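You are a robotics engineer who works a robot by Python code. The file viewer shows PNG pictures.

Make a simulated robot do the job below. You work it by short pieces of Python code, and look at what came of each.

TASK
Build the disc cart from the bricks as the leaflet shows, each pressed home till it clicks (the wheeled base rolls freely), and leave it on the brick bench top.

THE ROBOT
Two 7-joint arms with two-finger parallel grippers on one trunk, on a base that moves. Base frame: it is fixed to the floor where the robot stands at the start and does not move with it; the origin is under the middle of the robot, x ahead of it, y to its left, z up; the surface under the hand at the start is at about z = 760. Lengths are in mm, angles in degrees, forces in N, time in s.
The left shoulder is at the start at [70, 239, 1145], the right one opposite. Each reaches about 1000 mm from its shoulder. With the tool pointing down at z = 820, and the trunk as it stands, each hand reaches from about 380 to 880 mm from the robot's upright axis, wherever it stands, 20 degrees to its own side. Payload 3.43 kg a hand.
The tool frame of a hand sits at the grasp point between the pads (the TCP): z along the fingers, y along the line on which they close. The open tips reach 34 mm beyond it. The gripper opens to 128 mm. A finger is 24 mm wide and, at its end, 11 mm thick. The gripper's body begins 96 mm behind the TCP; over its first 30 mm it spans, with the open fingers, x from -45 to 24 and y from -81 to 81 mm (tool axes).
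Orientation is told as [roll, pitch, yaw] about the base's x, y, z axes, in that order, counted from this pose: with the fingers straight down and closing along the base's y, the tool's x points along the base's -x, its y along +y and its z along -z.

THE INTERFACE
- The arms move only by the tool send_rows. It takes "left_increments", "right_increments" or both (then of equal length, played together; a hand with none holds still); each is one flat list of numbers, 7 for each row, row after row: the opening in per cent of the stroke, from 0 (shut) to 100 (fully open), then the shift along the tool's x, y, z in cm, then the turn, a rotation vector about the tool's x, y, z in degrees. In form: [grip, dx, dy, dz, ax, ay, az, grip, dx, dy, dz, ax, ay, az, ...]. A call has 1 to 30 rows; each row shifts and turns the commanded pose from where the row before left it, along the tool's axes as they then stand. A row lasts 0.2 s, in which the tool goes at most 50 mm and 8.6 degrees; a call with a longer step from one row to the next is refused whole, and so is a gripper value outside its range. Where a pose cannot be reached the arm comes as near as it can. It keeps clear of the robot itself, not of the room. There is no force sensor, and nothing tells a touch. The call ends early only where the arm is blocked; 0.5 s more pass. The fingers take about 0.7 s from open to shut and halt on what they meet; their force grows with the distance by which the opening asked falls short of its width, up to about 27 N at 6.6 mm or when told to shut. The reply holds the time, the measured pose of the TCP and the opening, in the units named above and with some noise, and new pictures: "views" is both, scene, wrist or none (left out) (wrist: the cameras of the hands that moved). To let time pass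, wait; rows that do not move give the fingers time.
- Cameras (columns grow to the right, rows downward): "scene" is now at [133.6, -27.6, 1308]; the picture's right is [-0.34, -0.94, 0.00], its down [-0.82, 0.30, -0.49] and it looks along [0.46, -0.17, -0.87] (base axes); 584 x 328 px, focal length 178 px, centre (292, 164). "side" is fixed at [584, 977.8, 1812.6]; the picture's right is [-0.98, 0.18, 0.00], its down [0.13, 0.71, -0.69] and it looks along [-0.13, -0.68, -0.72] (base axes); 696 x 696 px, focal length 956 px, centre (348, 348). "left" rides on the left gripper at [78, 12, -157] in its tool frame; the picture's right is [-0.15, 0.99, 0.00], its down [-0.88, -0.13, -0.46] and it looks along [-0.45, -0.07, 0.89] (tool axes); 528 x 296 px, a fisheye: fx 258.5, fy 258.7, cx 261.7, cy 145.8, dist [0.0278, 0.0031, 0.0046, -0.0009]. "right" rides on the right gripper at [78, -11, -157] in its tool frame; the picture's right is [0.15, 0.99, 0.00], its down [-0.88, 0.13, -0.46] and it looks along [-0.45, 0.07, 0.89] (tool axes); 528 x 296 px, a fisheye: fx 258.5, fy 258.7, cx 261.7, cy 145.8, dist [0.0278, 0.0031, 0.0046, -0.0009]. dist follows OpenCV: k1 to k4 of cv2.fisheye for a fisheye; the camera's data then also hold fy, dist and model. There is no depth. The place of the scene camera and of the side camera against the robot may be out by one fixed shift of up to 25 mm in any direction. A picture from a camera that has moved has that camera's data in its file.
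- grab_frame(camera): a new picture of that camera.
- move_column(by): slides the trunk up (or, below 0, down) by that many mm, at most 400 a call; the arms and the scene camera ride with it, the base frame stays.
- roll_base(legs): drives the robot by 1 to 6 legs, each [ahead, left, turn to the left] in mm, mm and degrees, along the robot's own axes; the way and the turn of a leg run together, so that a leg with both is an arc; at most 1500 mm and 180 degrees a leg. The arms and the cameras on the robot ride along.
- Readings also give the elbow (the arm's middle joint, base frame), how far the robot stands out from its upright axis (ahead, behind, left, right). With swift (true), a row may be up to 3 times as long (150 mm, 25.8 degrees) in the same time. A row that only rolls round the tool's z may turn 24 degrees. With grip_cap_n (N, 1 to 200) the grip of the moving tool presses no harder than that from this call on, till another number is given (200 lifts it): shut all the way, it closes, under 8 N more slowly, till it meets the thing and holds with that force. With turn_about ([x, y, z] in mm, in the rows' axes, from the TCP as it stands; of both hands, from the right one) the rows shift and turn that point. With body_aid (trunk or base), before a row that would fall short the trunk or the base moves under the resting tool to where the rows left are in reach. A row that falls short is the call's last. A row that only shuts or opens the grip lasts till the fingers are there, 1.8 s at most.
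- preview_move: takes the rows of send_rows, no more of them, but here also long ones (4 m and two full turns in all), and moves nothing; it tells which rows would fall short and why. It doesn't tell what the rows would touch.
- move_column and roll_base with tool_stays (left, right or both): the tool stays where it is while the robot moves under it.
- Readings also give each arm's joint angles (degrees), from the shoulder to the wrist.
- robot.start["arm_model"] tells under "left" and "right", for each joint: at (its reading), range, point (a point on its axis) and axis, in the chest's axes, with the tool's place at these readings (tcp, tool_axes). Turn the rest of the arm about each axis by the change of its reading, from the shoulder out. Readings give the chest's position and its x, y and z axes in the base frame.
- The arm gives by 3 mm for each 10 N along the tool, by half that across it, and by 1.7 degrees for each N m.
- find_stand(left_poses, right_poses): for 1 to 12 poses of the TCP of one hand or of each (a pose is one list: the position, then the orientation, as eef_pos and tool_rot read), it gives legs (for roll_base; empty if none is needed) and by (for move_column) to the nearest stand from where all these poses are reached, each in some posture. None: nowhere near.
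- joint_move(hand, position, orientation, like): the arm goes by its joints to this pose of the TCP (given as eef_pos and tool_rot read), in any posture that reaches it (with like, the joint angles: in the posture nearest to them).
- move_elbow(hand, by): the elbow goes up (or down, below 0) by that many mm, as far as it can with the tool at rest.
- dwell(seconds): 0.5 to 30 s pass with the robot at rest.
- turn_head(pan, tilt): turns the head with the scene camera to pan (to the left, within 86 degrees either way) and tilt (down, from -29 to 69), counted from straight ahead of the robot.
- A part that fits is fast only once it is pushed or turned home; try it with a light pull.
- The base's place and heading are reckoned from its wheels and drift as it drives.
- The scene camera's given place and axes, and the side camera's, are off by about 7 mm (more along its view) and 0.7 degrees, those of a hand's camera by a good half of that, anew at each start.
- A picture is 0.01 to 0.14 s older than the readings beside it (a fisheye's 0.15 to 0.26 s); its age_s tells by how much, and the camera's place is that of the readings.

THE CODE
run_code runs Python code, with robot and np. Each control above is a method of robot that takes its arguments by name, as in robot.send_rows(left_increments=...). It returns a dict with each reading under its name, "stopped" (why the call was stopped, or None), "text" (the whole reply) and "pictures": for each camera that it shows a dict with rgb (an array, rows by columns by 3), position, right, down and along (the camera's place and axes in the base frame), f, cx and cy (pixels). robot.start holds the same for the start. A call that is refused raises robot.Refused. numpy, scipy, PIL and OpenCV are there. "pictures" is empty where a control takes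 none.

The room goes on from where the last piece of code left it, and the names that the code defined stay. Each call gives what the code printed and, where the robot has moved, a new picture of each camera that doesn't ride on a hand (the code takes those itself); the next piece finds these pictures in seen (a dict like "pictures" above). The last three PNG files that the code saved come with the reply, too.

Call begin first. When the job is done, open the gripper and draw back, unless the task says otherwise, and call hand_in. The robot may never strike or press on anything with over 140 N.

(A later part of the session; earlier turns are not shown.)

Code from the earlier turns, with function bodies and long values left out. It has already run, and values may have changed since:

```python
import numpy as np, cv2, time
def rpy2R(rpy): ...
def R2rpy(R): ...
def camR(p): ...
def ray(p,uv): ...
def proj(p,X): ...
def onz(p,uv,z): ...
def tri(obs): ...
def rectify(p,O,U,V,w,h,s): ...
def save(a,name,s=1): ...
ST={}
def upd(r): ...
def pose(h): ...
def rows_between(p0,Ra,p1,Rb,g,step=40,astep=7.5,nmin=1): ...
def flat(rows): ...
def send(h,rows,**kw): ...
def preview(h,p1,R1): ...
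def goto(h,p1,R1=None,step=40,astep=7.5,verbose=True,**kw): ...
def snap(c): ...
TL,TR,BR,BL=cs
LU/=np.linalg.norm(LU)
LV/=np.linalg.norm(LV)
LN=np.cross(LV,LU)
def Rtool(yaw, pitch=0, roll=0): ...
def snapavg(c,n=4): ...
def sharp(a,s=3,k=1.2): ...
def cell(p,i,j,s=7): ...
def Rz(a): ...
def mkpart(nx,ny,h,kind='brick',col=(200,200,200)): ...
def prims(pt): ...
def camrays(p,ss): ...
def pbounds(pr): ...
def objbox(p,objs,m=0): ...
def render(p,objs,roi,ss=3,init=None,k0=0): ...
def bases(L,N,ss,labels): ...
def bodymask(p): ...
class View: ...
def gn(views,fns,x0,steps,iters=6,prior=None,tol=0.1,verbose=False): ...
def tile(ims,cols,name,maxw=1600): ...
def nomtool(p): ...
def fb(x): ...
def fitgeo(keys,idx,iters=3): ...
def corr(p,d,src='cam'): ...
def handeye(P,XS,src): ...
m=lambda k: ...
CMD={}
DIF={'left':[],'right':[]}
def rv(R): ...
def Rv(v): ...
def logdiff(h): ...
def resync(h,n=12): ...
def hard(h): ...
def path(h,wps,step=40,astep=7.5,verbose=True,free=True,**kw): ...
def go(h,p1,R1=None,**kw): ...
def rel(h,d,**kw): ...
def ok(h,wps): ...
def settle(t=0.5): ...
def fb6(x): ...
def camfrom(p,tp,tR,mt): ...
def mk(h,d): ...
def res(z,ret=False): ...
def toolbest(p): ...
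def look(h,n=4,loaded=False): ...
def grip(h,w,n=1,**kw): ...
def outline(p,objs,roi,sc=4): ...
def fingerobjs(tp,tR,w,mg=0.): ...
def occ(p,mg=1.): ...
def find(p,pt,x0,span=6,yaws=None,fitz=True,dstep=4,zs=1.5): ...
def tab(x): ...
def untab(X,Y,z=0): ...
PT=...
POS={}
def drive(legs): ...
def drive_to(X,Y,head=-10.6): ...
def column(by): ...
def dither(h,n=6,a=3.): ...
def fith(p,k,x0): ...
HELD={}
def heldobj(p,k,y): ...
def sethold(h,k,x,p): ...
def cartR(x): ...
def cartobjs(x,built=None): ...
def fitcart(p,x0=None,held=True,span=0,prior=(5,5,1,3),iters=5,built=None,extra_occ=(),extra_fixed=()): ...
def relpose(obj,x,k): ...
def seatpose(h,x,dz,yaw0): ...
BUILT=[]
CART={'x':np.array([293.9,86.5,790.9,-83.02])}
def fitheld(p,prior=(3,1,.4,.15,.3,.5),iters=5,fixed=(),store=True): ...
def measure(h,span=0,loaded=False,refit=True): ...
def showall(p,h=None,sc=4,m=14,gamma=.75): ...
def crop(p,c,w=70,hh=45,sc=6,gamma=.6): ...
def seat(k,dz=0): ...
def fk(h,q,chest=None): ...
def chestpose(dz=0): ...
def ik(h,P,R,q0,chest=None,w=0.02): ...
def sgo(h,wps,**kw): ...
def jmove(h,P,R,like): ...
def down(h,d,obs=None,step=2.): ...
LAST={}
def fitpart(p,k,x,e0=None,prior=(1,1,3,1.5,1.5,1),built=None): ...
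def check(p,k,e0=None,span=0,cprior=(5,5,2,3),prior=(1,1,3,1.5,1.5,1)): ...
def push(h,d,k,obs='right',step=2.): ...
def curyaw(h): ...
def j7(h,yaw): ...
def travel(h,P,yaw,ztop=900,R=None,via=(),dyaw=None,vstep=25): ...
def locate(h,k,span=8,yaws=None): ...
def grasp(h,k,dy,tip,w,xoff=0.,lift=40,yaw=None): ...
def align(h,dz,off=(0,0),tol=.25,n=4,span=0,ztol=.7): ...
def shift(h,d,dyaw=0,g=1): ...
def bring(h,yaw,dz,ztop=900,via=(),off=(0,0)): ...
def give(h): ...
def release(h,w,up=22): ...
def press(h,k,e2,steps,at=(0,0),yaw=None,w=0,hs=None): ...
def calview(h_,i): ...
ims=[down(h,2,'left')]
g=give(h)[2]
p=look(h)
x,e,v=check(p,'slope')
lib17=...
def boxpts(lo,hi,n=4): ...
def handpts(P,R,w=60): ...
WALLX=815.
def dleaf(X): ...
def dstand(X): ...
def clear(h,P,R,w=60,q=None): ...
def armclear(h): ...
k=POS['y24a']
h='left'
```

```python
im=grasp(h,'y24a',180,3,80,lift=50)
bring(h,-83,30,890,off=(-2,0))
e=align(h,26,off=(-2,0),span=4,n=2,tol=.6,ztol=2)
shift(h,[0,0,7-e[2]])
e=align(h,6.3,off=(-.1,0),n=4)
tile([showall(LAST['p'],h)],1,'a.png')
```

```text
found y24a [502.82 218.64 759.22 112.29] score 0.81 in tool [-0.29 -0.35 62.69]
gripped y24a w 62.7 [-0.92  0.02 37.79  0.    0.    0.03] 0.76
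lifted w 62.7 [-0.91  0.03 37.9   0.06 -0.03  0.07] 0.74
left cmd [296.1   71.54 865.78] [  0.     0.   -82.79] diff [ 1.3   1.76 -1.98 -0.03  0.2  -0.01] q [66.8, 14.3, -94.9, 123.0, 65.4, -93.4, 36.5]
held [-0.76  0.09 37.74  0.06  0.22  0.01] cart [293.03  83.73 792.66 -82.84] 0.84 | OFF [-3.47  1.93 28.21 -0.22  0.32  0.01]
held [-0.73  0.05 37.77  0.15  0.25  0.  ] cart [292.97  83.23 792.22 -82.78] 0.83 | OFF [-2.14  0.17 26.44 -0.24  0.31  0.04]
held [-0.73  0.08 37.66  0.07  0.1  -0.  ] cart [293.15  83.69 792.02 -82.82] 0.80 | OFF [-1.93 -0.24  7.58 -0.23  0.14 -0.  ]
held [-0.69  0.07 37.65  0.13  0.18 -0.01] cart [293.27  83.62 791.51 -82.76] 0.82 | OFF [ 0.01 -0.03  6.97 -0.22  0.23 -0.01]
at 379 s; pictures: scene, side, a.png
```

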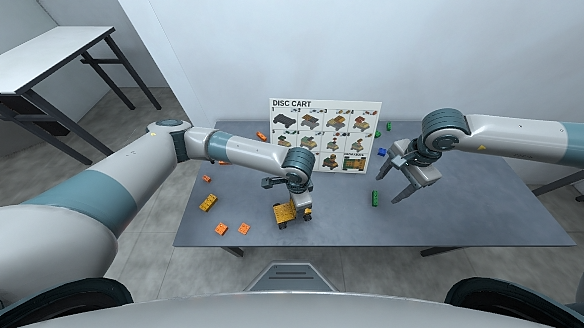

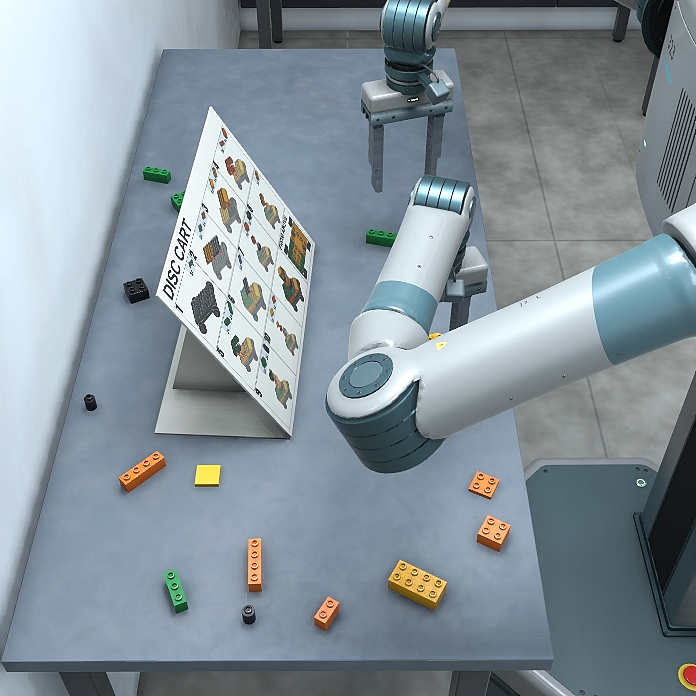

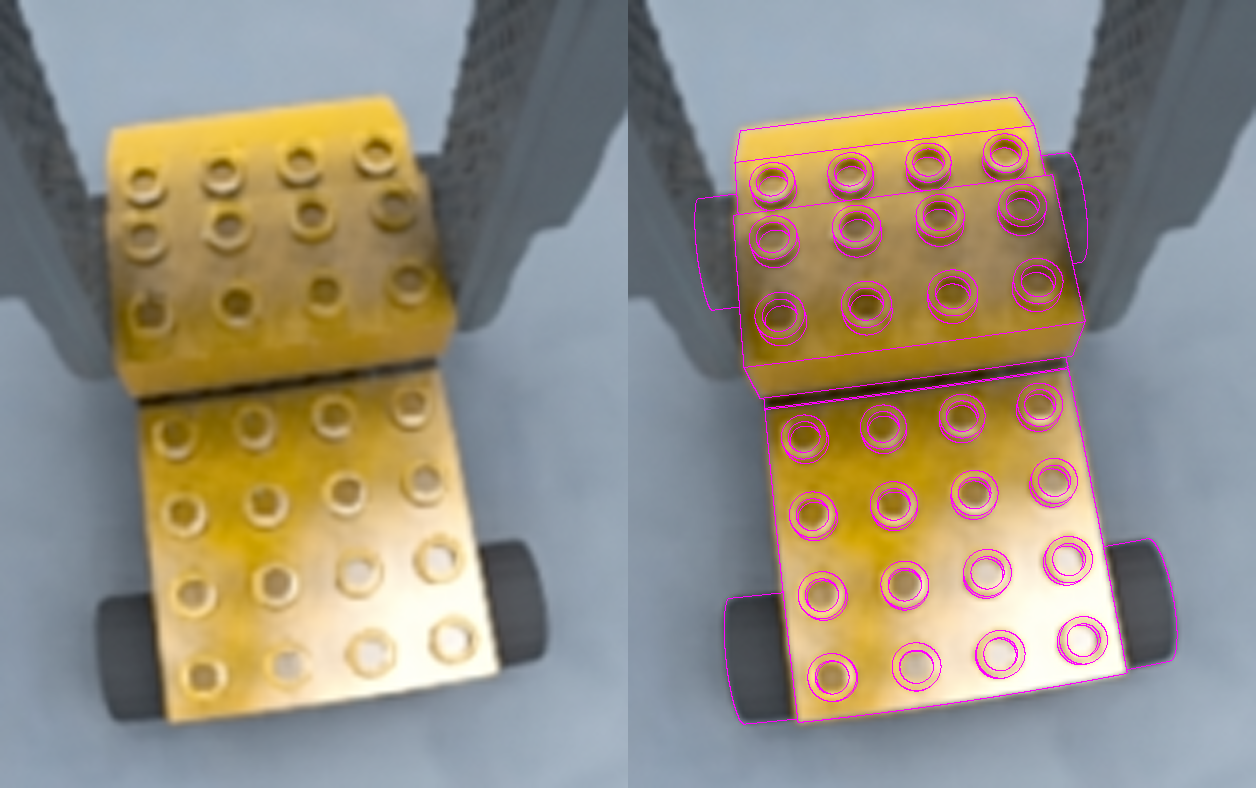

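```python
lib18=r'''
def seatit(h,e,maxgive=12.5,endgive=10.5,first=(3,4),step=2.,obs=None,lat=.8):
    """push the held part down till it drops home; returns True when it has"""
    z0=CMD[h][0][2]; ez0=e[2]; ims=[]; y0=HELD[h]['y'][2]; home=False
    steps=[ez0-3.3+first[0]]+list(first[1:])+[step]*8
    for d in steps:
        im=down(h,d,obs); ims.append(im); e=LAST['e']
        slip=y0-HELD[h]['y'][2]; g=(z0-CMD[h][0][2])-(ez0-e[2])-slip
        print('   -> give %.1f slip %.1f dz %.2f'%(g,slip,e[2]))
        home=e[2]<1.1
        if max(abs(e[0]),abs(e[1]))>lat: print('OFF LATERALLY'); break
        if slip>1.3 or (home and g>endgive-1) or g>maxgive: break
    LAST['ims']=ims; return home
'''
open('lib18.py','w').write(lib18); exec(lib18)
home=seatit(h,e); print(home)
save(showall(LAST['p'],h),'a.png')
```

```text
cmdz 836.2 give(read) [0.4  0.38 0.97] rot [-0.08  0.15  0.16] | held [-0.47 -0.02 37.41  0.47  0.46  0.18] | cart [293.24  83.57 790.31 -82.62] | OFF [-0.23 -0.09  3.03 -0.62  0.4  -0.2 ] w 62.7
   -> give 2.5 slip 0.2 dz 3.03
cmdz 832.2 give(read) [0.55 0.93 4.72] rot [-0.24  0.08 -0.03] | held [-0.65  0.02 37.51  0.28  0.12  0.12] | cart [293.49  84.02 790.39 -82.83] | OFF [-0.05 -0.05  2.6  -0.39 -0.11 -0.13] w 62.7
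   -> give 6.2 slip 0.1 dz 2.60
cmdz 830.2 give(read) [ 0.65 -0.77  4.27] rot [-0.1   0.17 -0.09] | held [-0.56 -0.03 37.51  0.43  0.33  0.1 ] | cart [293.55  82.44 790.27 -82.89] | OFF [-0.11 -0.11  0.28 -0.61  0.25 -0.1 ] w 62.7
   -> give 5.8 slip 0.1 dz 0.28
cmdz 828.2 give(read) [ 0.35 -0.62  6.27] rot [-0.21 -0.03  0.04] | held [-0.66  0.05 37.26  0.15 -0.28  0.02] | cart [293.33  82.53 790.75 -82.8 ] | OFF [ 0.   -0.    0.04 -0.15 -0.49  0.01] w 62.7
   -> give 7.4 slip 0.4 dz 0.04
cmdz 826.2 give(read) [-0.15 -0.12  8.57] rot [-0.16 -0.08  0.04] | held [-0.62  0.08 37.28 -0.1   0.16  0.1 ] | cart [292.85  83.07 791.31 -82.8 ] | OFF [-0.03  0.05 -0.24  0.16 -0.01 -0.07] w 62.7
   -> give 9.1 slip 0.4 dz -0.24
cmdz 824.2 give(read) [ 0.1   0.08 10.37] rot [-0.29  0.03  0.03] | held [-0.47  0.04 37.09 -0.11  0.49  0.03] | cart [293.05  83.17 791.13 -82.81] | OFF [-0.19 -0.01 -0.06  0.05  0.21  0.01] w 62.7
   -> give 11.1 slip 0.6 dz -0.06
True
at 386 s; pictures: scene, side, a.png
```

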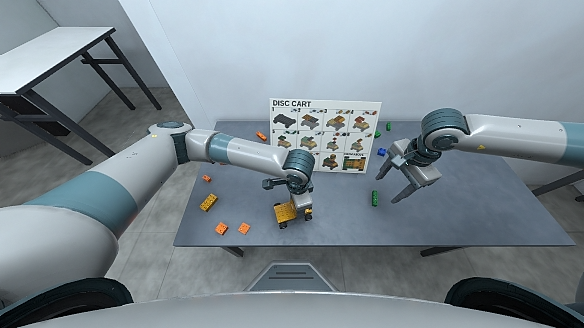

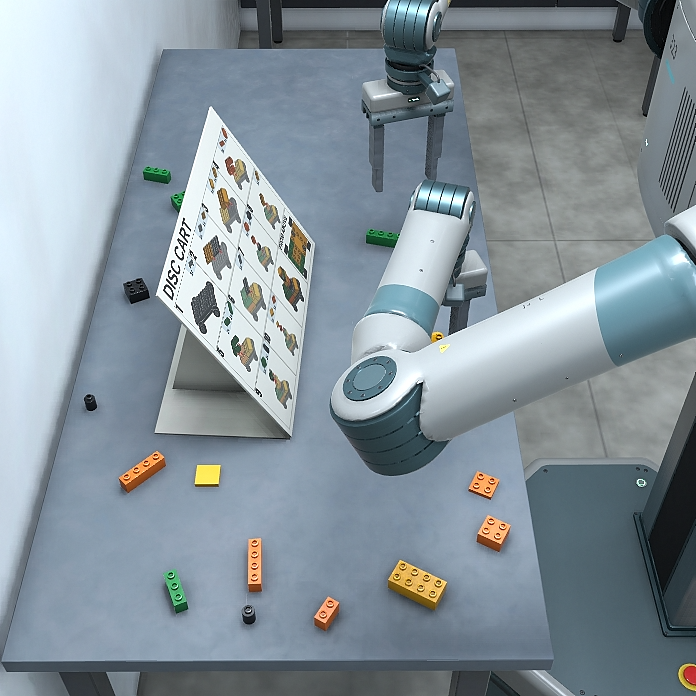

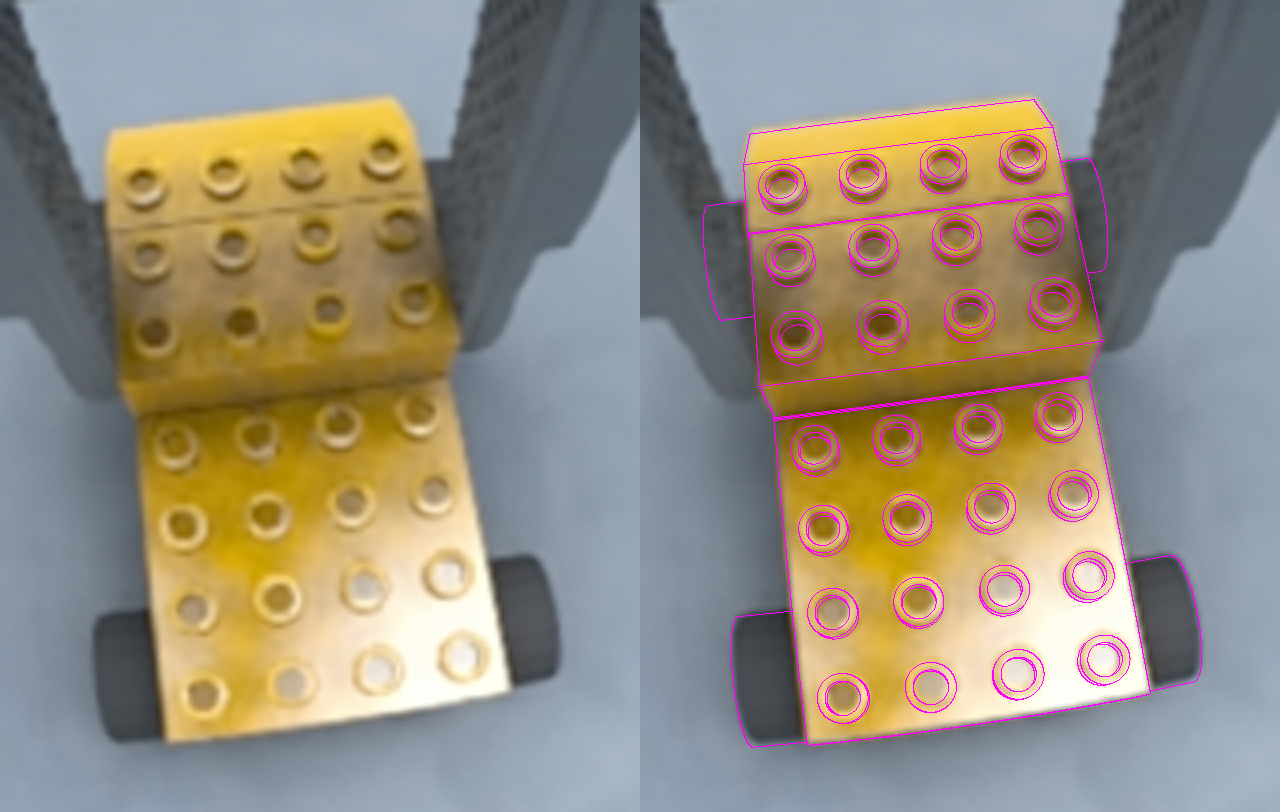

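```python
release(h,78,30); BUILT.append('y24a')
p=look(h); x,e,v=check(p,'y24a'); CART['x']=x
k=POS['o12']; grip(h,60)
travel(h,[k[0],k[1],850],k[3]-180,890)
locate(h,'o12'); im0=LAST['v'].pic(5)
im=grasp(h,'o12',180,6.5,48,lift=50)
tile([im0,im],1,'a.png')
```

```text
check y24a cart [293.17  82.96 792.49 -82.79] OFF [-0.18 -0.17  0.22 -0.68 -0.05 -0.19] 0.84 0.81
left cmd [505.05 417.43 850.  ] [  0.     0.   -41.68] diff [ 1.85  1.17 -0.2   0.28  0.02 -0.12] q [66.9, 60.3, -87.5, 110.0, 72.7, -77.6, 19.7]
found o12 [503.11 417.13 758.91 138.63] score 0.92 in tool [ 1.35 -2.2  90.76]
found o12 [503.54 416.98 758.78 138.23] score 0.83 in tool [-0.52 -0.48 63.47]
gripped o12 w 30.7 [ 0.49 -0.05 40.89  0.    0.   -0.77] 0.62
lifted w 30.7 [ 0.26 -0.09 41.12 -0.02 -0.5  -0.44] 0.69
at 402 s; pictures: scene, side, a.png
```

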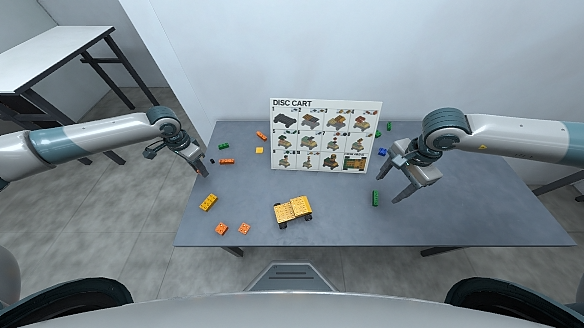

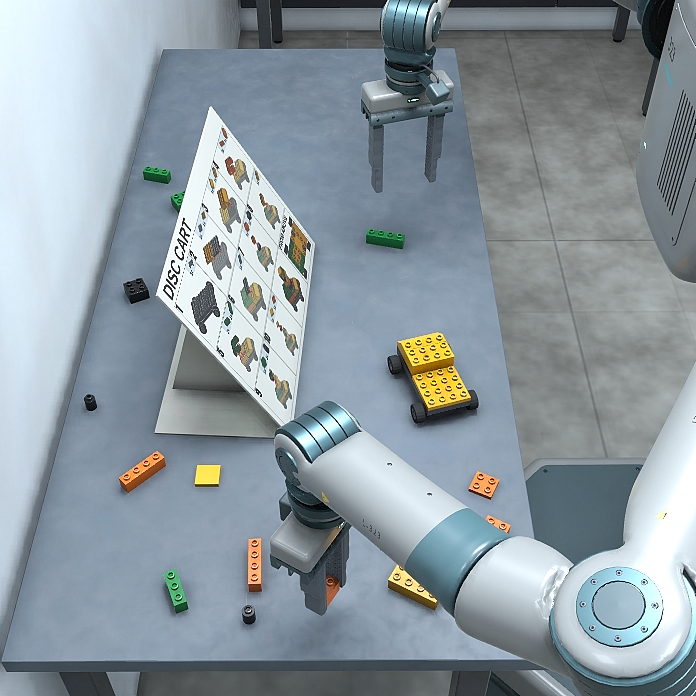

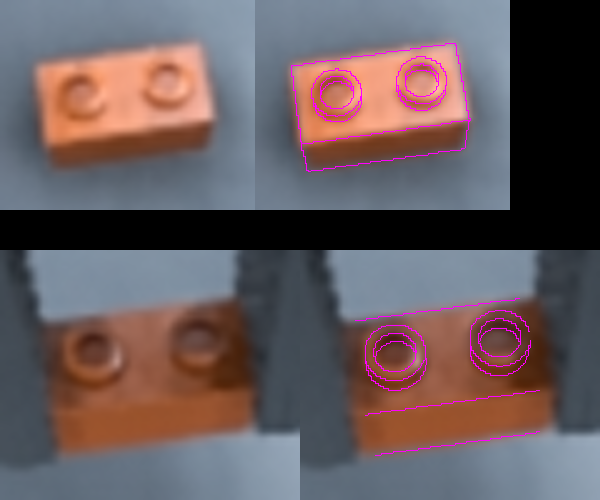

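```python
lib19=r'''
HC={'left':(0.03,0.05),'right':(0.25,0.0)}
def fitheld(p,prior=(3,1,.1,.15,.1,.5),iters=5,fixed=(),store=True,free=False):
    h=p['hand']; Hd=HELD[h]; k=Hd['k']; fn=lambda y:([heldobj(p,k,y)],None)
    y0=Hd.setdefault('y0',Hd['y'].copy()).copy()
    st=[.3,.3,.6,1.,1.,0 if PT[k]['kind']=='round' else .7]
    if not free: y0[1]=HC[h][0]; y0[3]=0; y0[5]=HC[h][1]; st[1]=st[3]=st[5]=0
    v=View(p,objbox(p,fn(y0)[0],7),occl=occ(p,.4),fixed=fixed)
    y,H=gn([v],[fn],y0,st,iters,prior=prior)
    if store: Hd['y']=y
    return y,v
def holdpose(dz,u=24,top=25.6+3.8,pitch=40):
    x=CART['x']; R=Rtool(x[3]+180,pitch)
    return x[:3]+Rz(x[3])@np.array([u,0,top+dz])-R@np.array([12,0,35.]),R
def handgap():
    from scipy.spatial.distance import cdist
    return cdist(handpts(*CMD['left'],ST['left_width']),handpts(*CMD['right'],ST['right_width'])).min()
'''
open('lib19.py','w').write(lib19); exec(lib19)
HELD['left']['y0'][2]=41.0
print(fitheld(LAST['p'])[0])
grip('right',0)
P_,R_=holdpose(25)
sgo('right',[([280,-220,930],Rtool(-160)),([290,-180,930],Rtool(130,15)),([305,-90,920],R_),(P_,R_)])
q=look('right'); x,v=fitcart(q,span=4); print(x,v.score); CART['x']=x
save(q['rgb'][::-1,::-1],'a.png',2)
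```

```text
[ 0.37  0.03 41.04  0.   -0.08  0.05]
right cmd [297.86  45.95 881.42] [ -0.   -40.    97.21] diff [-0.76  1.45  2.38 -0.   -0.    0.29] q [59.8, 44.3, -88.7, 126.3, -99.0, 51.5, 147.2]
[293.24  84.02 791.36 -82.92] 0.9017582896711543
at 410 s; pictures: scene, side, a.png
```

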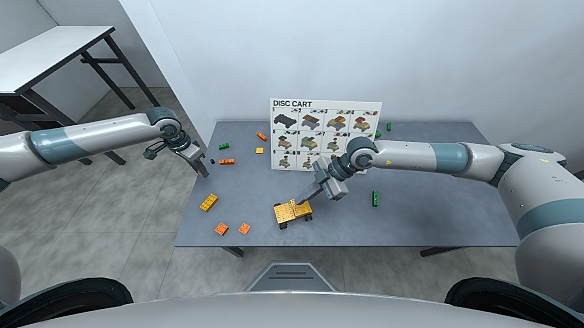

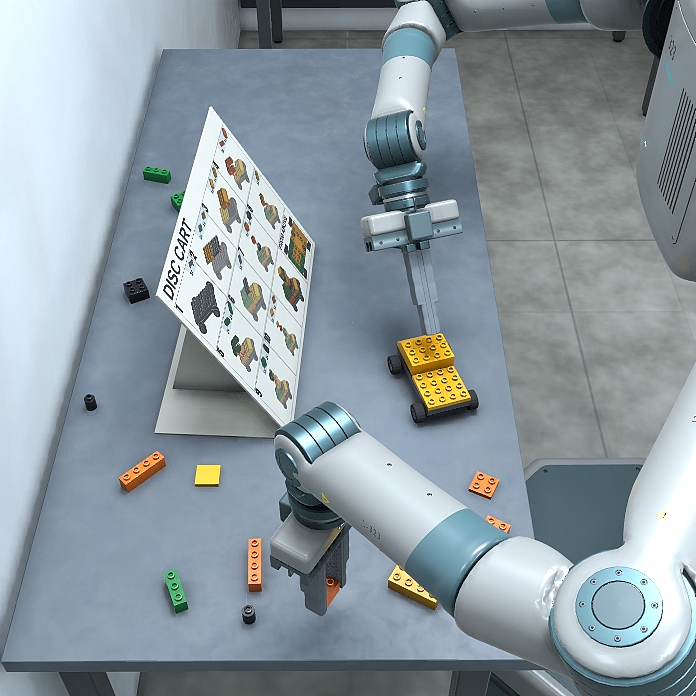

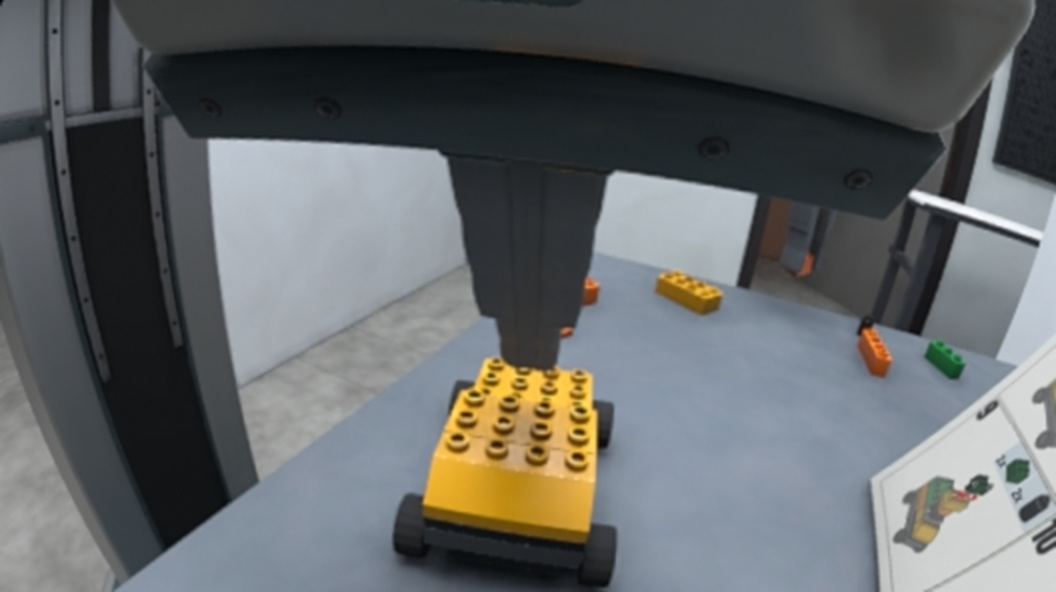

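```python
off=q['P']-q['cp']; print(off)
P_,R_=holdpose(4); go('right',P_-off,R_,step=8)
P_,R_=holdpose(-3); go('right',P_-off,R_,step=2,free=False); print(give('right'))
h='left'
bring(h,-83,18,890); print('gap',handgap())
def otherocc(h):
    o='right' if h=='left' else 'left'; return fingerobjs(*pose(o),ST[o+'_width'],3)
_occ=occ
def occ(p,mg=1.):
    if not p.get('hand'): return ()
    o=fingerobjs(p['P'],p['R'],p['w'],mg)
    if np.linalg.norm(pose('left')[0]-pose('right')[0])<220: o=o+otherocc(p['hand'])
    return o
e=align(h,6.3,span=4,n=4)
save(showall(LAST['p'],h),'a.png')
```

```text
[-0.06  0.77  0.73]
right cmd [297.9   46.23 858.56] [ -0.   -40.    97.08] diff [-0.9   0.67  1.14 -0.09 -0.09  0.26] q [58.2, 44.0, -90.2, 124.2, -100.1, 49.7, 145.2]
right cmd [297.9   46.23 851.56] [ -0.   -40.    97.08] diff [-1.1  -0.13  4.64 -0.08 -0.16  0.19] q [57.7, 43.9, -90.3, 123.7, -100.4, 49.4, 144.7]
[-0.76  0.18  3.42]
left cmd [286.35 139.22 856.8 ] [  0.     0.   -82.87] diff [ 0.95  1.28 -2.    0.12 -0.19  0.07] q [64.1, 23.0, -95.8, 131.5, 61.4, -94.3, 36.0]
gap 51.71269099370594
held [ 0.44  0.03 41.07  0.    0.    0.05] cart [292.28  81.69 792.08 -82.81] 0.86 | OFF [-2.61  1.34 16.07  0.    0.11 -0.15]
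held [ 0.54  0.03 41.04  0.   -0.    0.05] cart [292.77  81.98 792.27 -82.89] 0.85 | OFF [ 0.08 -0.17  6.53 -0.01  0.05 -0.01]
at 418 s; pictures: scene, side, a.png
```

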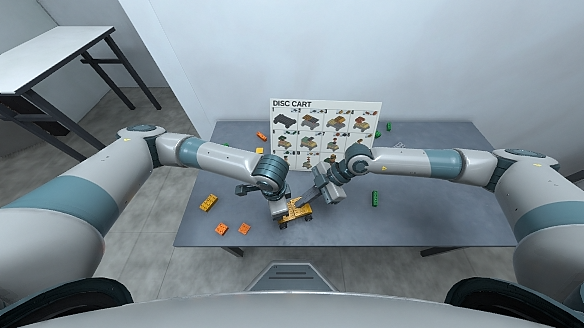

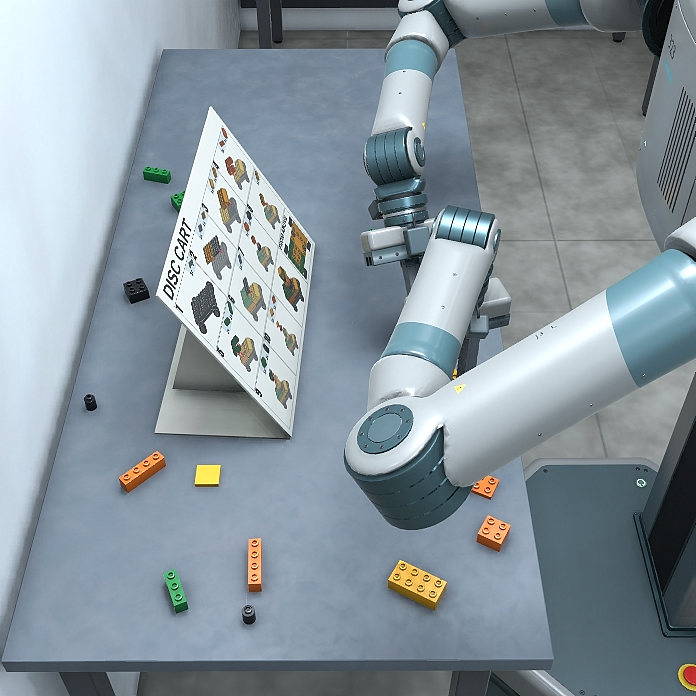

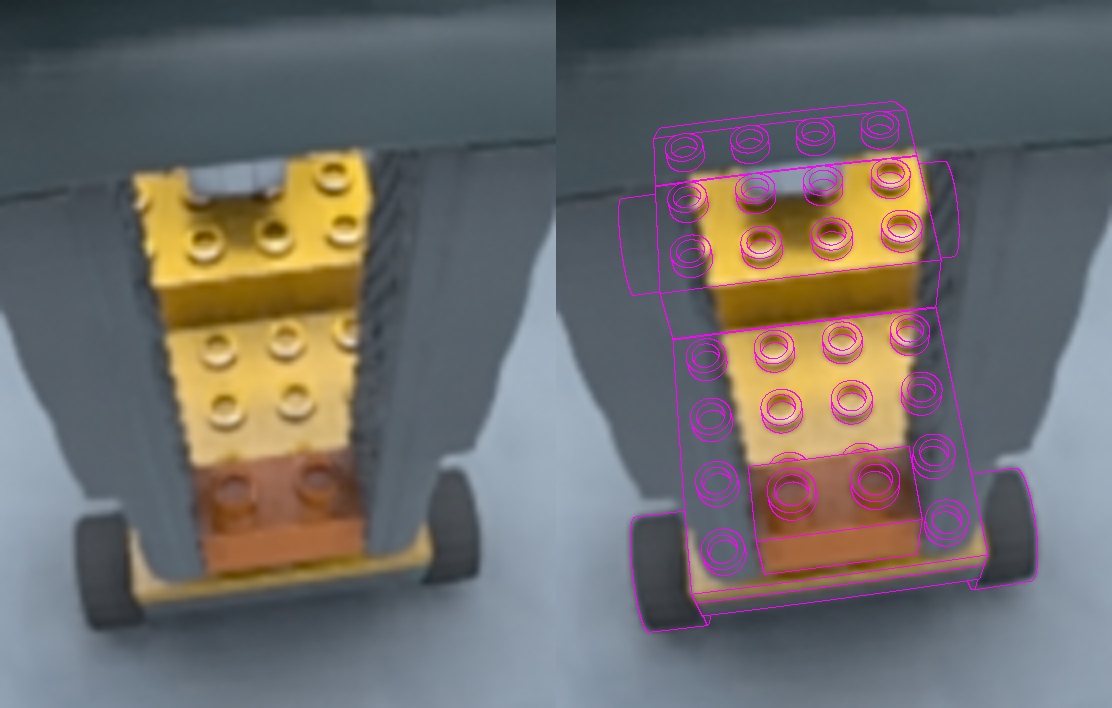

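```python
def down(h,d,obs=None,step=2.):
    df=rel(h,[0,0,-d],step=step,free=False,verbose=False)
    p=look(h,loaded=True); k=HELD[h]['k']
    y,vh=fitheld(p,prior=(1,1,.2,.5,.15,.5),fixed=cartobjs(CART['x']))
    x,v=fitcart(p,prior=(5,5,3,3)); e=relpose(heldobj(p,k,y),x,k)
    print('cmdz %.1f'%CMD[h][0][2],'read',p['P']-CMD[h][0],'| held',y[[0,2,4]],'| cart',x,'| OFF',e,'w',p['w'])
    LAST['p']=p; LAST['x']=x; LAST['e']=e
    if obs:
        q=look(obs); LAST['q']=q; return crop(q,seat(k),55,32,6)
home=seatit(h,e,first=(1.5,2),endgive=8,maxgive=10); print(home)
save(showall(LAST['p'],h),'a.png')
```

```text
cmdz 842.3 read [-0.11  1.67 -1.9 ] | held [ 0.27 41.13  0.03] | cart [292.33  82.33 792.38 -82.9 ] | OFF [-0.48 -0.04  0.49  0.11 -0.04  0.04] w 30.7
   -> give -1.2 slip -0.1 dz 0.49
cmdz 840.3 read [-0.11  1.52 -0.25] | held [ 0.23 41.11  0.01] | cart [292.37  81.95 792.06 -82.88] | OFF [-0.66 -0.02  0.48  0.11 -0.08  0.  ] w 30.7
   -> give 0.8 slip -0.1 dz 0.48
cmdz 838.3 read [0.84 0.47 0.6 ] | held [ 0.28 41.13  0.04] | cart [293.18  82.28 791.16 -82.93] | OFF [ 0.54 -0.06  0.21  0.17  0.15  0.03] w 30.7
   -> give 2.5 slip -0.1 dz 0.21
cmdz 836.3 read [ 0.04 -0.38  0.15] | held [ 0.21 41.14  0.03] | cart [292.39  81.51 789.86 -82.83] | OFF [ 0.61 -0.01 -0.94  0.13  0.25 -0.05] w 30.7
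   -> give 3.4 slip -0.1 dz -0.94
cmdz 834.3 read [ 0.04 -0.63  2.1 ] | held [ 0.3  41.14  0.06] | cart [292.43  81.24 789.8  -82.79] | OFF [ 0.51  0.   -0.93  0.14  0.26 -0.1 ] w 30.7
   -> give 5.4 slip -0.1 dz -0.93
cmdz 832.3 read [ 0.04 -0.48  4.1 ] | held [ 0.26 41.14  0.03] | cart [292.38  81.38 789.82 -82.84] | OFF [ 0.56 -0.01 -0.96  0.13  0.21 -0.08] w 30.7
   -> give 7.3 slip -0.1 dz -0.96
True
at 425 s; pictures: scene, side, a.png
```

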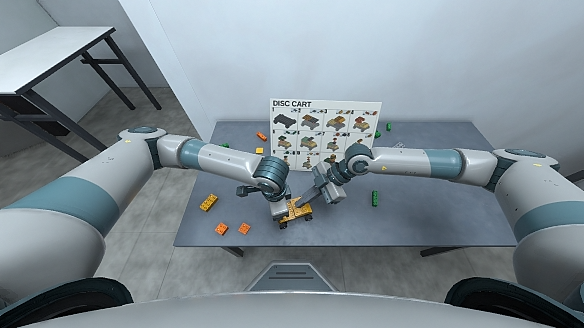

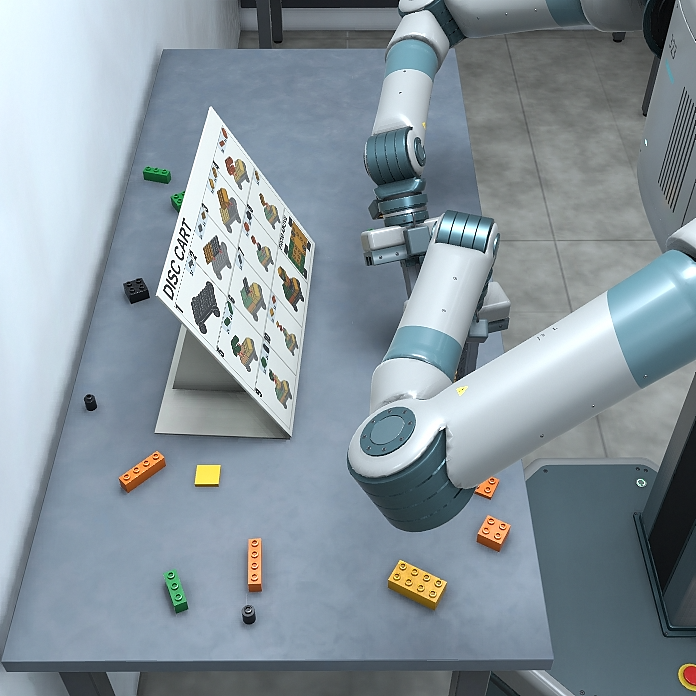

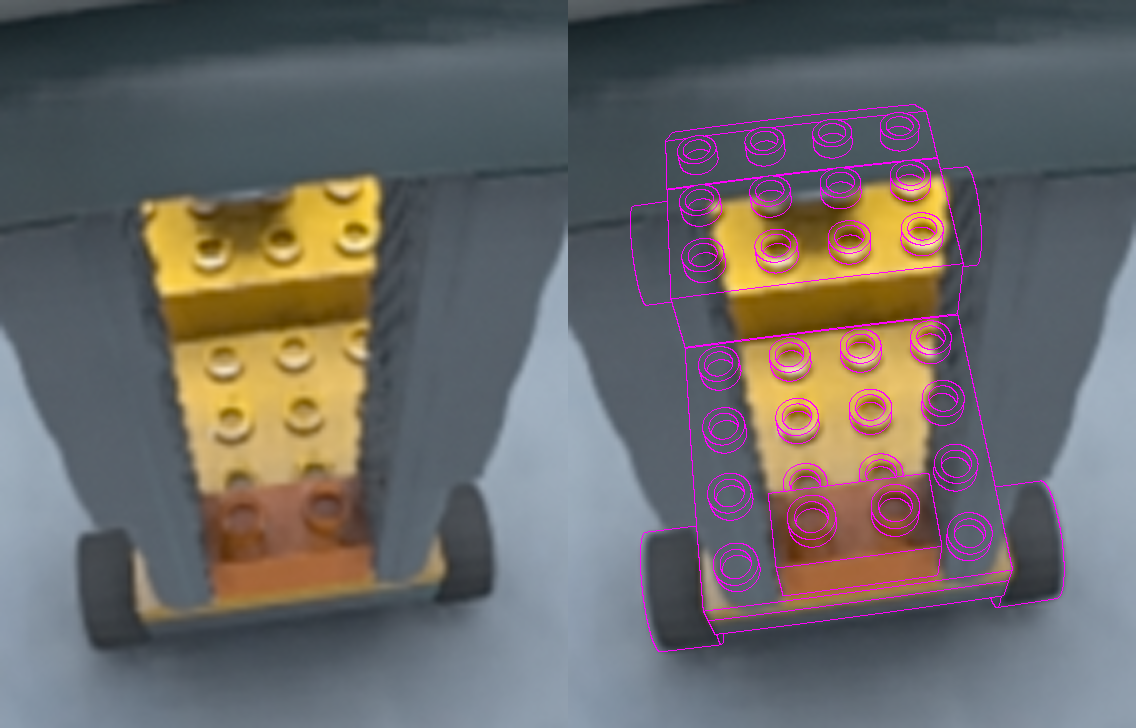

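```python
p=LAST['p']; x6,v=fitcart(p,np.r_[LAST['x'],0,0],prior=(5,5,3,3,3,3),iters=8); print(x6,v.score,relpose(heldobj(p,'o12',HELD[h]['y']),x6,'o12'))
q=look('right',loaded=True); x6r,v=fitcart(q,np.r_[CART['x'],0,0],prior=(5,5,3,3,3,3),iters=8); print('right',x6r,v.score,q['P']-q['cp'])
im1=crop(q,seat('slope'),80,55,5)
release(h,46,25); grip(h,100)
p=look(h); BUILT.append('o12'); x,e,v=check(p,'o12'); 
tile([im1,showall(p)],1,'a.png')
```

```text
[292.39  81.38 789.8  -82.82   0.01  -0.04] 0.8467745484991491 [ 0.55  0.01 -0.95  0.09  0.21 -0.1 ]
right [292.8   83.27 792.2  -82.98  -0.16   0.01] 0.846276169304135 [-0.91 -1.22  3.62]
check o12 cart [292.68  81.98 792.28 -82.88] OFF [ 0.08 -0.35 -0.65 -1.27  0.72 -1.1 ] 0.86 0.85
at 430 s; pictures: scene, side, a.png
```

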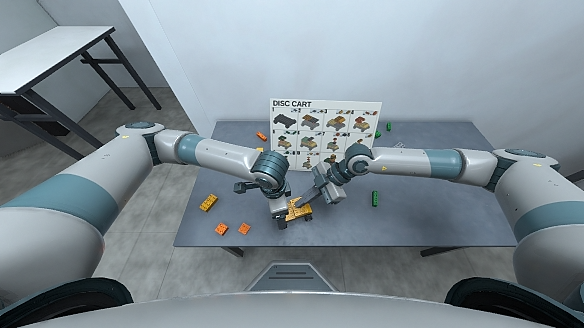

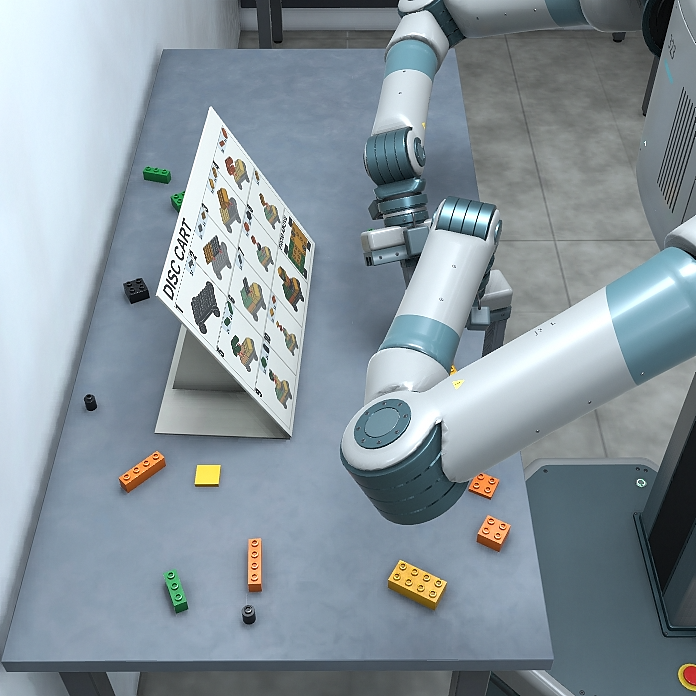

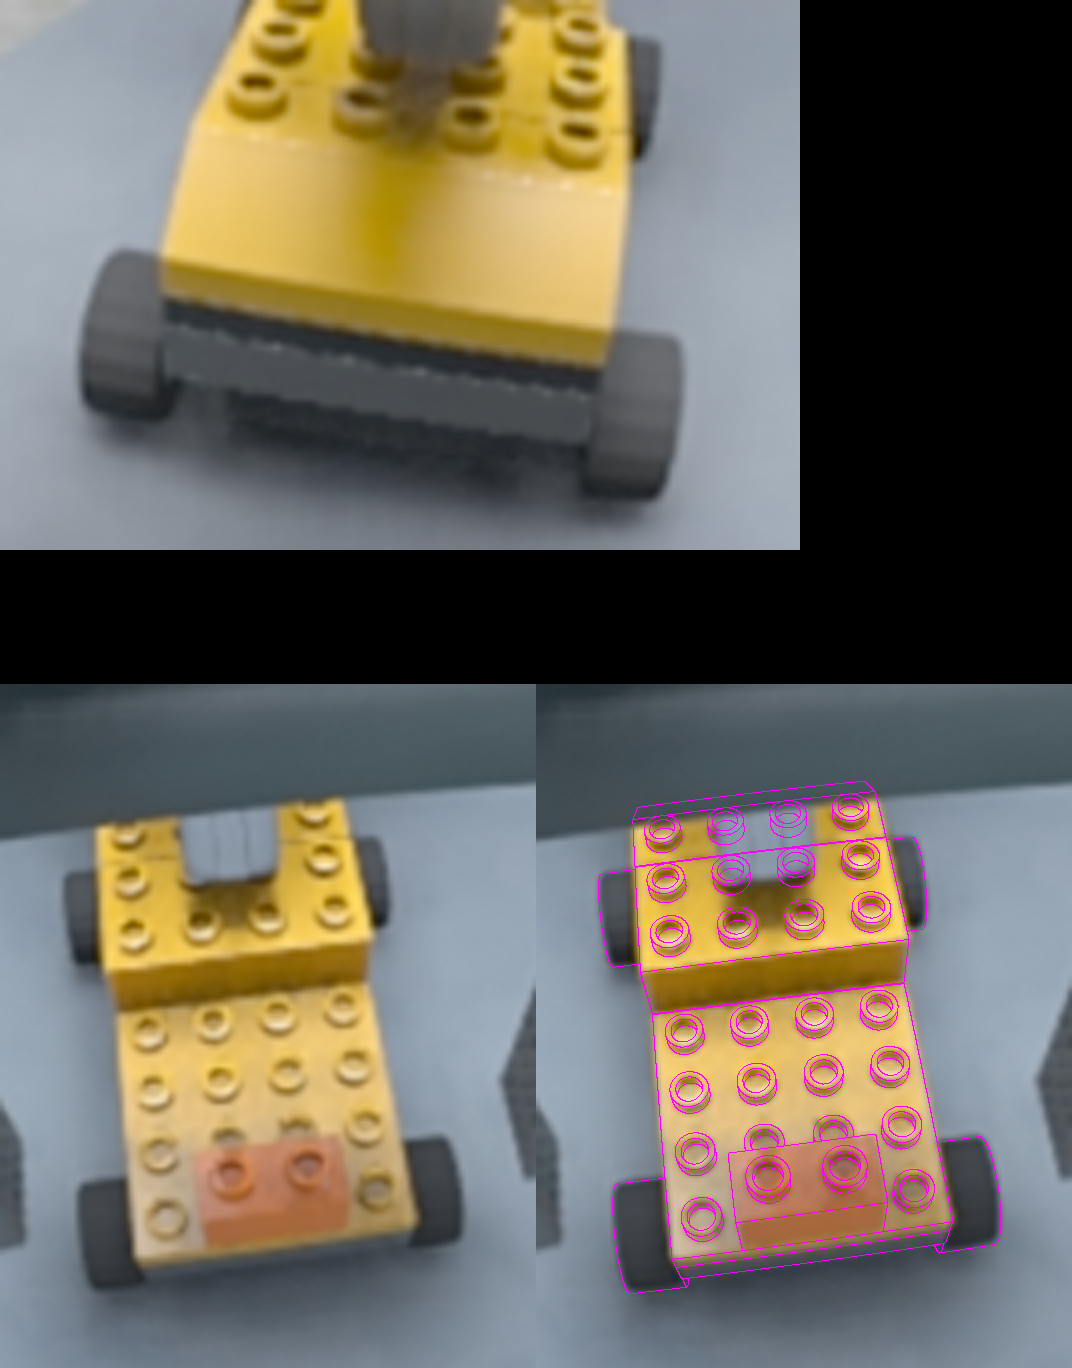

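```python
rel('right',[0,0,6],step=2,free=False); rel('right',[0,-40,30],step=15)
sgo('right',[([305,-120,920],None)])
import functools
def gn(views,fns,x0,steps,iters=6,prior=None,tol=0.06,verbose=False):
    x=np.array(x0,float); x00=x.copy(); steps=np.array(steps,float); last=None
    for it in range(iters+4):
        H=np.eye(len(x))*1e-6; g=np.zeros(len(x))
        for v,fn in zip(views,fns):
            h_,g_=v.normal(fn,x,steps); H+=h_; g+=g_
        if prior is not None:
            W=1/np.array(prior,float)**2; H+=np.diag(W); g-=W*(x-x00)
        dx=np.linalg.solve(H,g); n=dx/np.maximum(steps,1e-9)*(steps>0); mx=np.abs(n).max()
        k=1.
        if last is not None and n@last>0.6*np.linalg.norm(n)*np.linalg.norm(last): k=1.7
        if mx*k>5: k=5/mx
        x+=k*dx; last=n
        if verbose: print(it,x,[round(v.score,3) for v in views])
        if mx<tol: break
    return x,H
def sideview(h,yaw,pitch=55,c=(-32,0,0),dist=105,up=52):
    x=CART['x']; return x[:3]+Rz(x[3])@np.array(c,float)-Rz(yaw)@np.array([dist,0,0])+[0,0,up],Rtool(yaw,pitch)
grip('left',128)
sgo('left',[(CMD['left'][0]+[0,0,25],None),([320,260,890],Rtool(-90,35)),sideview('left',-100)])
q=look('left',6); x,v=fitcart(q,span=4,prior=(5,5,3,1)); old=CART['x']; CART['x']=x
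x2,e2,v2=check(q,'o12',cprior=(5,5,3,1),prior=(.2,.2,3,.5,.5,.2))
save(showall(q,sc=6),'a.png'); CART['x']=old
```

```text
right cmd [297.9   46.23 857.56] [ -0.   -40.    97.08] diff [-0.7  -0.13  2.24 -0.01  0.08  0.38] q [58.0, 43.8, -90.0, 124.1, -100.4, 49.9, 145.4]
right cmd [297.9    6.23 887.56] [ -0.   -40.    97.08] diff [-0.4   1.67 -0.36 -0.   -0.    0.32] q [61.0, 49.6, -88.9, 126.1, -93.6, 50.8, 140.3]
right cmd [ 305. -120.  920.] [ -0.   -40.    97.08] diff [ 0.3   0.4   0.3   0.21 -0.05 -0.25] q [62.2, 64.5, -83.4, 121.4, -74.6, 57.2, 117.3]
left cmd [307.04 217.14 844.27] [   0.  -55. -100.] diff [-0.04  0.66  0.03  0.08 -0.13  0.06] q [51.9, 62.8, -98.0, 125.6, 93.2, -20.4, -52.8]
check o12 cart [291.61  81.4  792.79 -83.04] OFF [ 0.9  -0.14 -0.02  0.13 -1.12 -0.07] 0.78 0.90
at 439 s; pictures: scene, side, a.png
```

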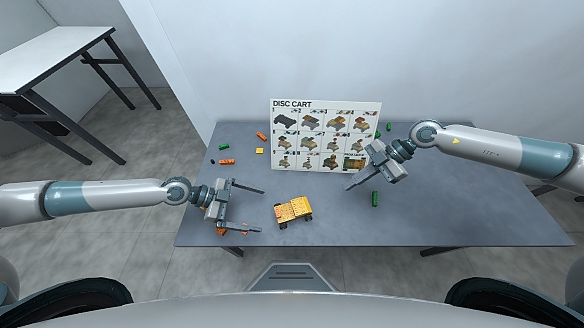

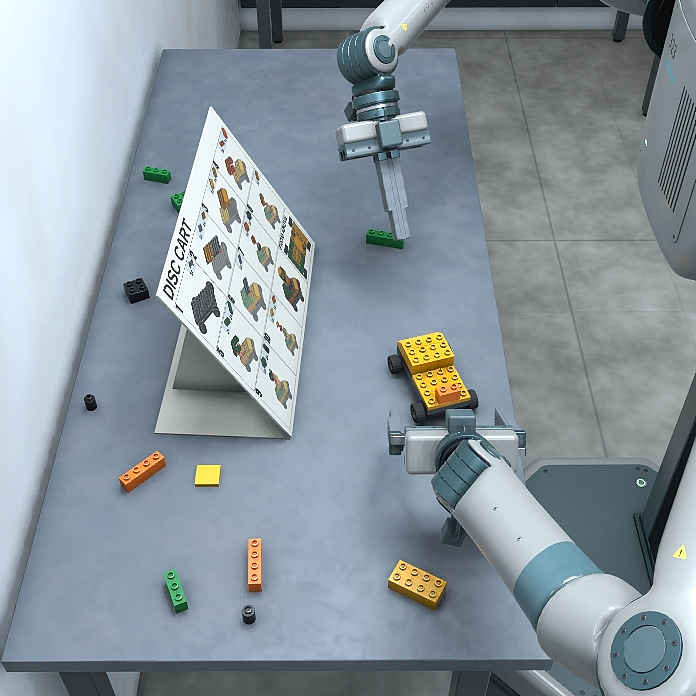

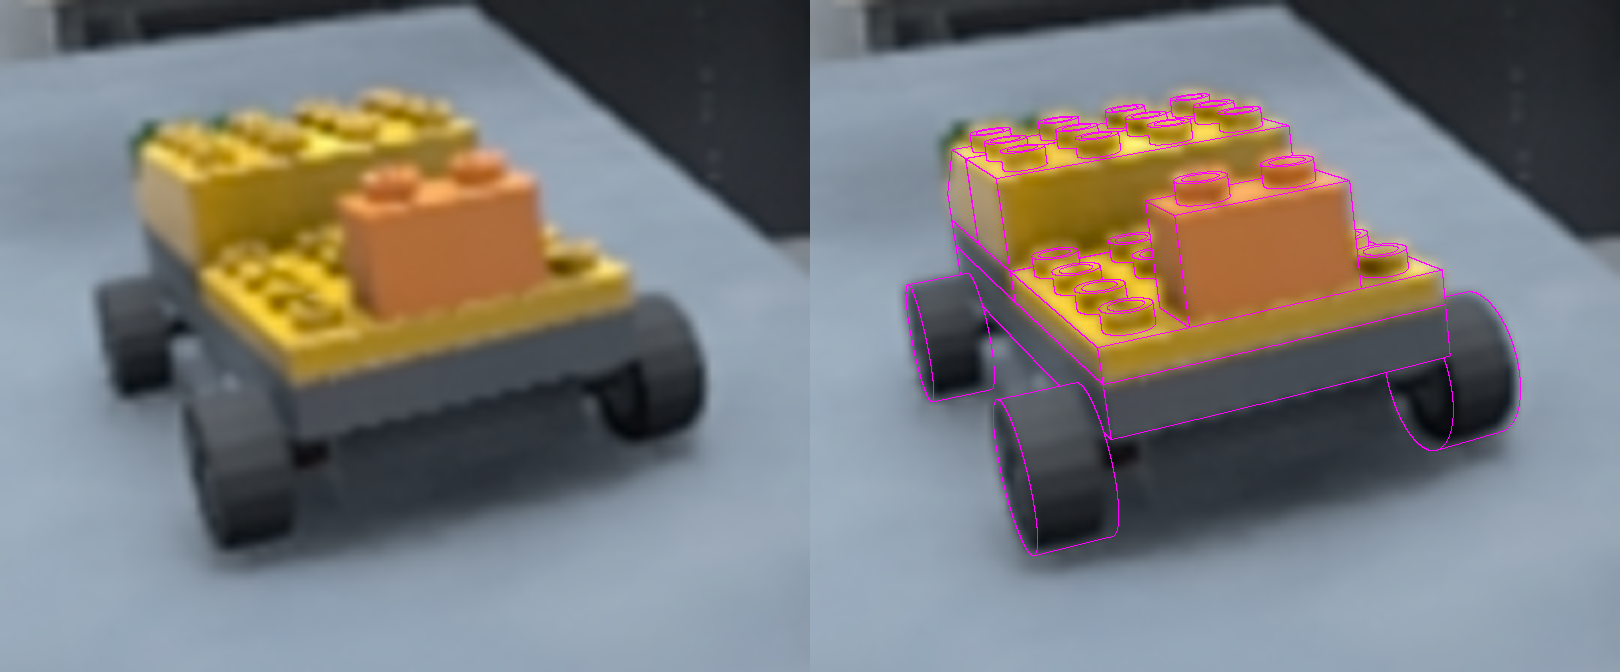

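```python
GAM=[1.0]
_Vinit=View.__init__ if not hasattr(View,'_old') else View._old
View._old=_Vinit
def _init(s,p,roi,**kw):
    _Vinit(s,p,roi,**kw); s.I0=s.I; s.I=(255*(np.clip(s.I,0,255)/255)**GAM[0]).astype(np.float32)
View.__init__=_init
for g in [1.0,1.6,2.2]:
    GAM[0]=g; out=[]
    for h_,i in [('left',9),('left',11),('left',1),('right',0),('right',2)]:
        qq=calview(h_,i); x,v=fitcart(qq,np.array([293.9,86.5,790.9,-83]),held=False,built=[],prior=(5,5,5,3)); row=[x[2]-32,v.score]
        if (h_,i) in [('left',9),('right',0),('right',2)]:
            xs,v=find(qq,PT['slope'],np.r_[298.5,-71.3,759,159.8],span=0,zs=5); row+=[xs[2],v.score]
            xs,v=find(qq,PT['o22'],np.r_[279.8,348.4,759,49.6],span=0,zs=5); row+=[xs[2],v.score]
        print(g,h_,i,np.array(row))
    x,v=fitcart(q,prior=(5,5,3,1)); print(x,v.score)
GAM[0]=1.0
```

```text
1.0 left 9 [758.38   0.73 758.58   0.95 758.51   0.93]
1.0 left 11 [759.14   0.75]
1.0 left 1 [759.2    0.65]
1.0 right 0 [759.6    0.71 758.77   0.94 758.79   0.94]
1.0 right 2 [759.69   0.81 759.02   0.91 758.75   0.92]
[291.63  81.56 792.87 -83.05] 0.7846388895974685
1.6 left 9 [758.48   0.7  758.32   0.96 758.52   0.94]
1.6 left 11 [759.18   0.7 ]
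1.6 left 1 [759.     0.62]
1.6 right 0 [759.7    0.67 758.42   0.94 759.63   0.95]
1.6 right 2 [759.85   0.79 758.33   0.92 759.53   0.93]
[291.61  81.68 792.88 -83.04] 0.8319932408636622
2.2 left 9 [758.63   0.65 758.09   0.96 758.44   0.95]
2.2 left 11 [759.09   0.64]
2.2 left 1 [758.78   0.58]
2.2 right 0 [759.87   0.61 757.78   0.94 759.28   0.95]
2.2 right 2 [759.98   0.76 757.53   0.92 759.44   0.93]
[291.62  81.76 792.9  -83.  ] 0.8520516699221684
at 439 s; pictures: none, as the robot has not moved
```

```python
GAM[0]=1.3; h='left'
k=POS['o14b']; grip(h,60)
sgo(h,[([350,290,900],Rtool(-95,30)),([500,330,900],Rtool(k[3]-180)),([k[0],k[1],850],Rtool(k[3]-180))])
locate(h,'o14b'); im0=LAST['v'].pic(4)
im=grasp(h,'o14b',180,6.5,32,lift=50)
bring(h,-83,30,890,off=(-2,-2))
e=align(h,26,off=(-1.8,-1.8),span=4,n=2,tol=.6,ztol=2)
shift(h,[0,0,7-e[2]])
e=align(h,6.3,off=(-.05,-.05),n=4)
tile([im0,im,showall(LAST['p'],h)],1,'a.png')
```

```text
left cmd [581.38 335.42 850.  ] [  0.    0.  -97.2] diff [ 1.22 -0.52 -1.4  -0.12 -0.19 -0.1 ] q [77.5, 45.8, -98.6, 95.0, 79.1, -73.2, -35.6]
found o14b [579.42 335.96 758.69  82.98] score 0.88 in tool [ 0.29 -2.29 90.71]
found o14b [578.64 335.76 757.99  82.96] score 0.84 in tool [-0.45 -0.46 63.77]
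gripped o14b w 14.9 [ 0.62 -0.   40.43  0.    0.   -0.11] 0.66
lifted w 14.9 [ 0.59  0.03 40.44  0.   -0.01  0.05] 0.71
left cmd [262.81 111.91 869.11] [  0.     0.   -82.84] diff [ 0.49  1.79 -1.91  0.2   0.02 -0.36] q [69.8, 16.7, -101.0, 131.8, 64.5, -91.0, 43.9]
held [ 0.72  0.03 40.41  0.   -0.05  0.05] cart [292.8   82.34 792.75 -82.75] 0.88 | OFF [-2.27 -2.01 28.59  0.    0.14 -0.46]
held [ 0.62  0.03 40.4   0.    0.03  0.05] cart [293.28  81.45 792.78 -82.73] 0.89 | OFF [-2.68 -2.03 26.09 -0.05  0.19  0.04]
held [ 0.62  0.03 40.4   0.   -0.03  0.05] cart [292.89  81.87 792.55 -82.67] 0.90 | OFF [-2.26 -1.88  7.18 -0.06  0.13  0.07]
held [ 0.6   0.03 40.4   0.    0.02  0.05] cart [292.99  81.43 792.37 -82.77] 0.90 | OFF [-0.52  0.4   6.44 -0.07  0.15  0.07]
held [ 0.63  0.03 40.42  0.    0.05  0.05] cart [292.68  81.78 792.89 -82.84] 0.90 | OFF [0.04 0.16 5.69 0.04 0.29 0.14]
at 460 s; pictures: scene, side
```

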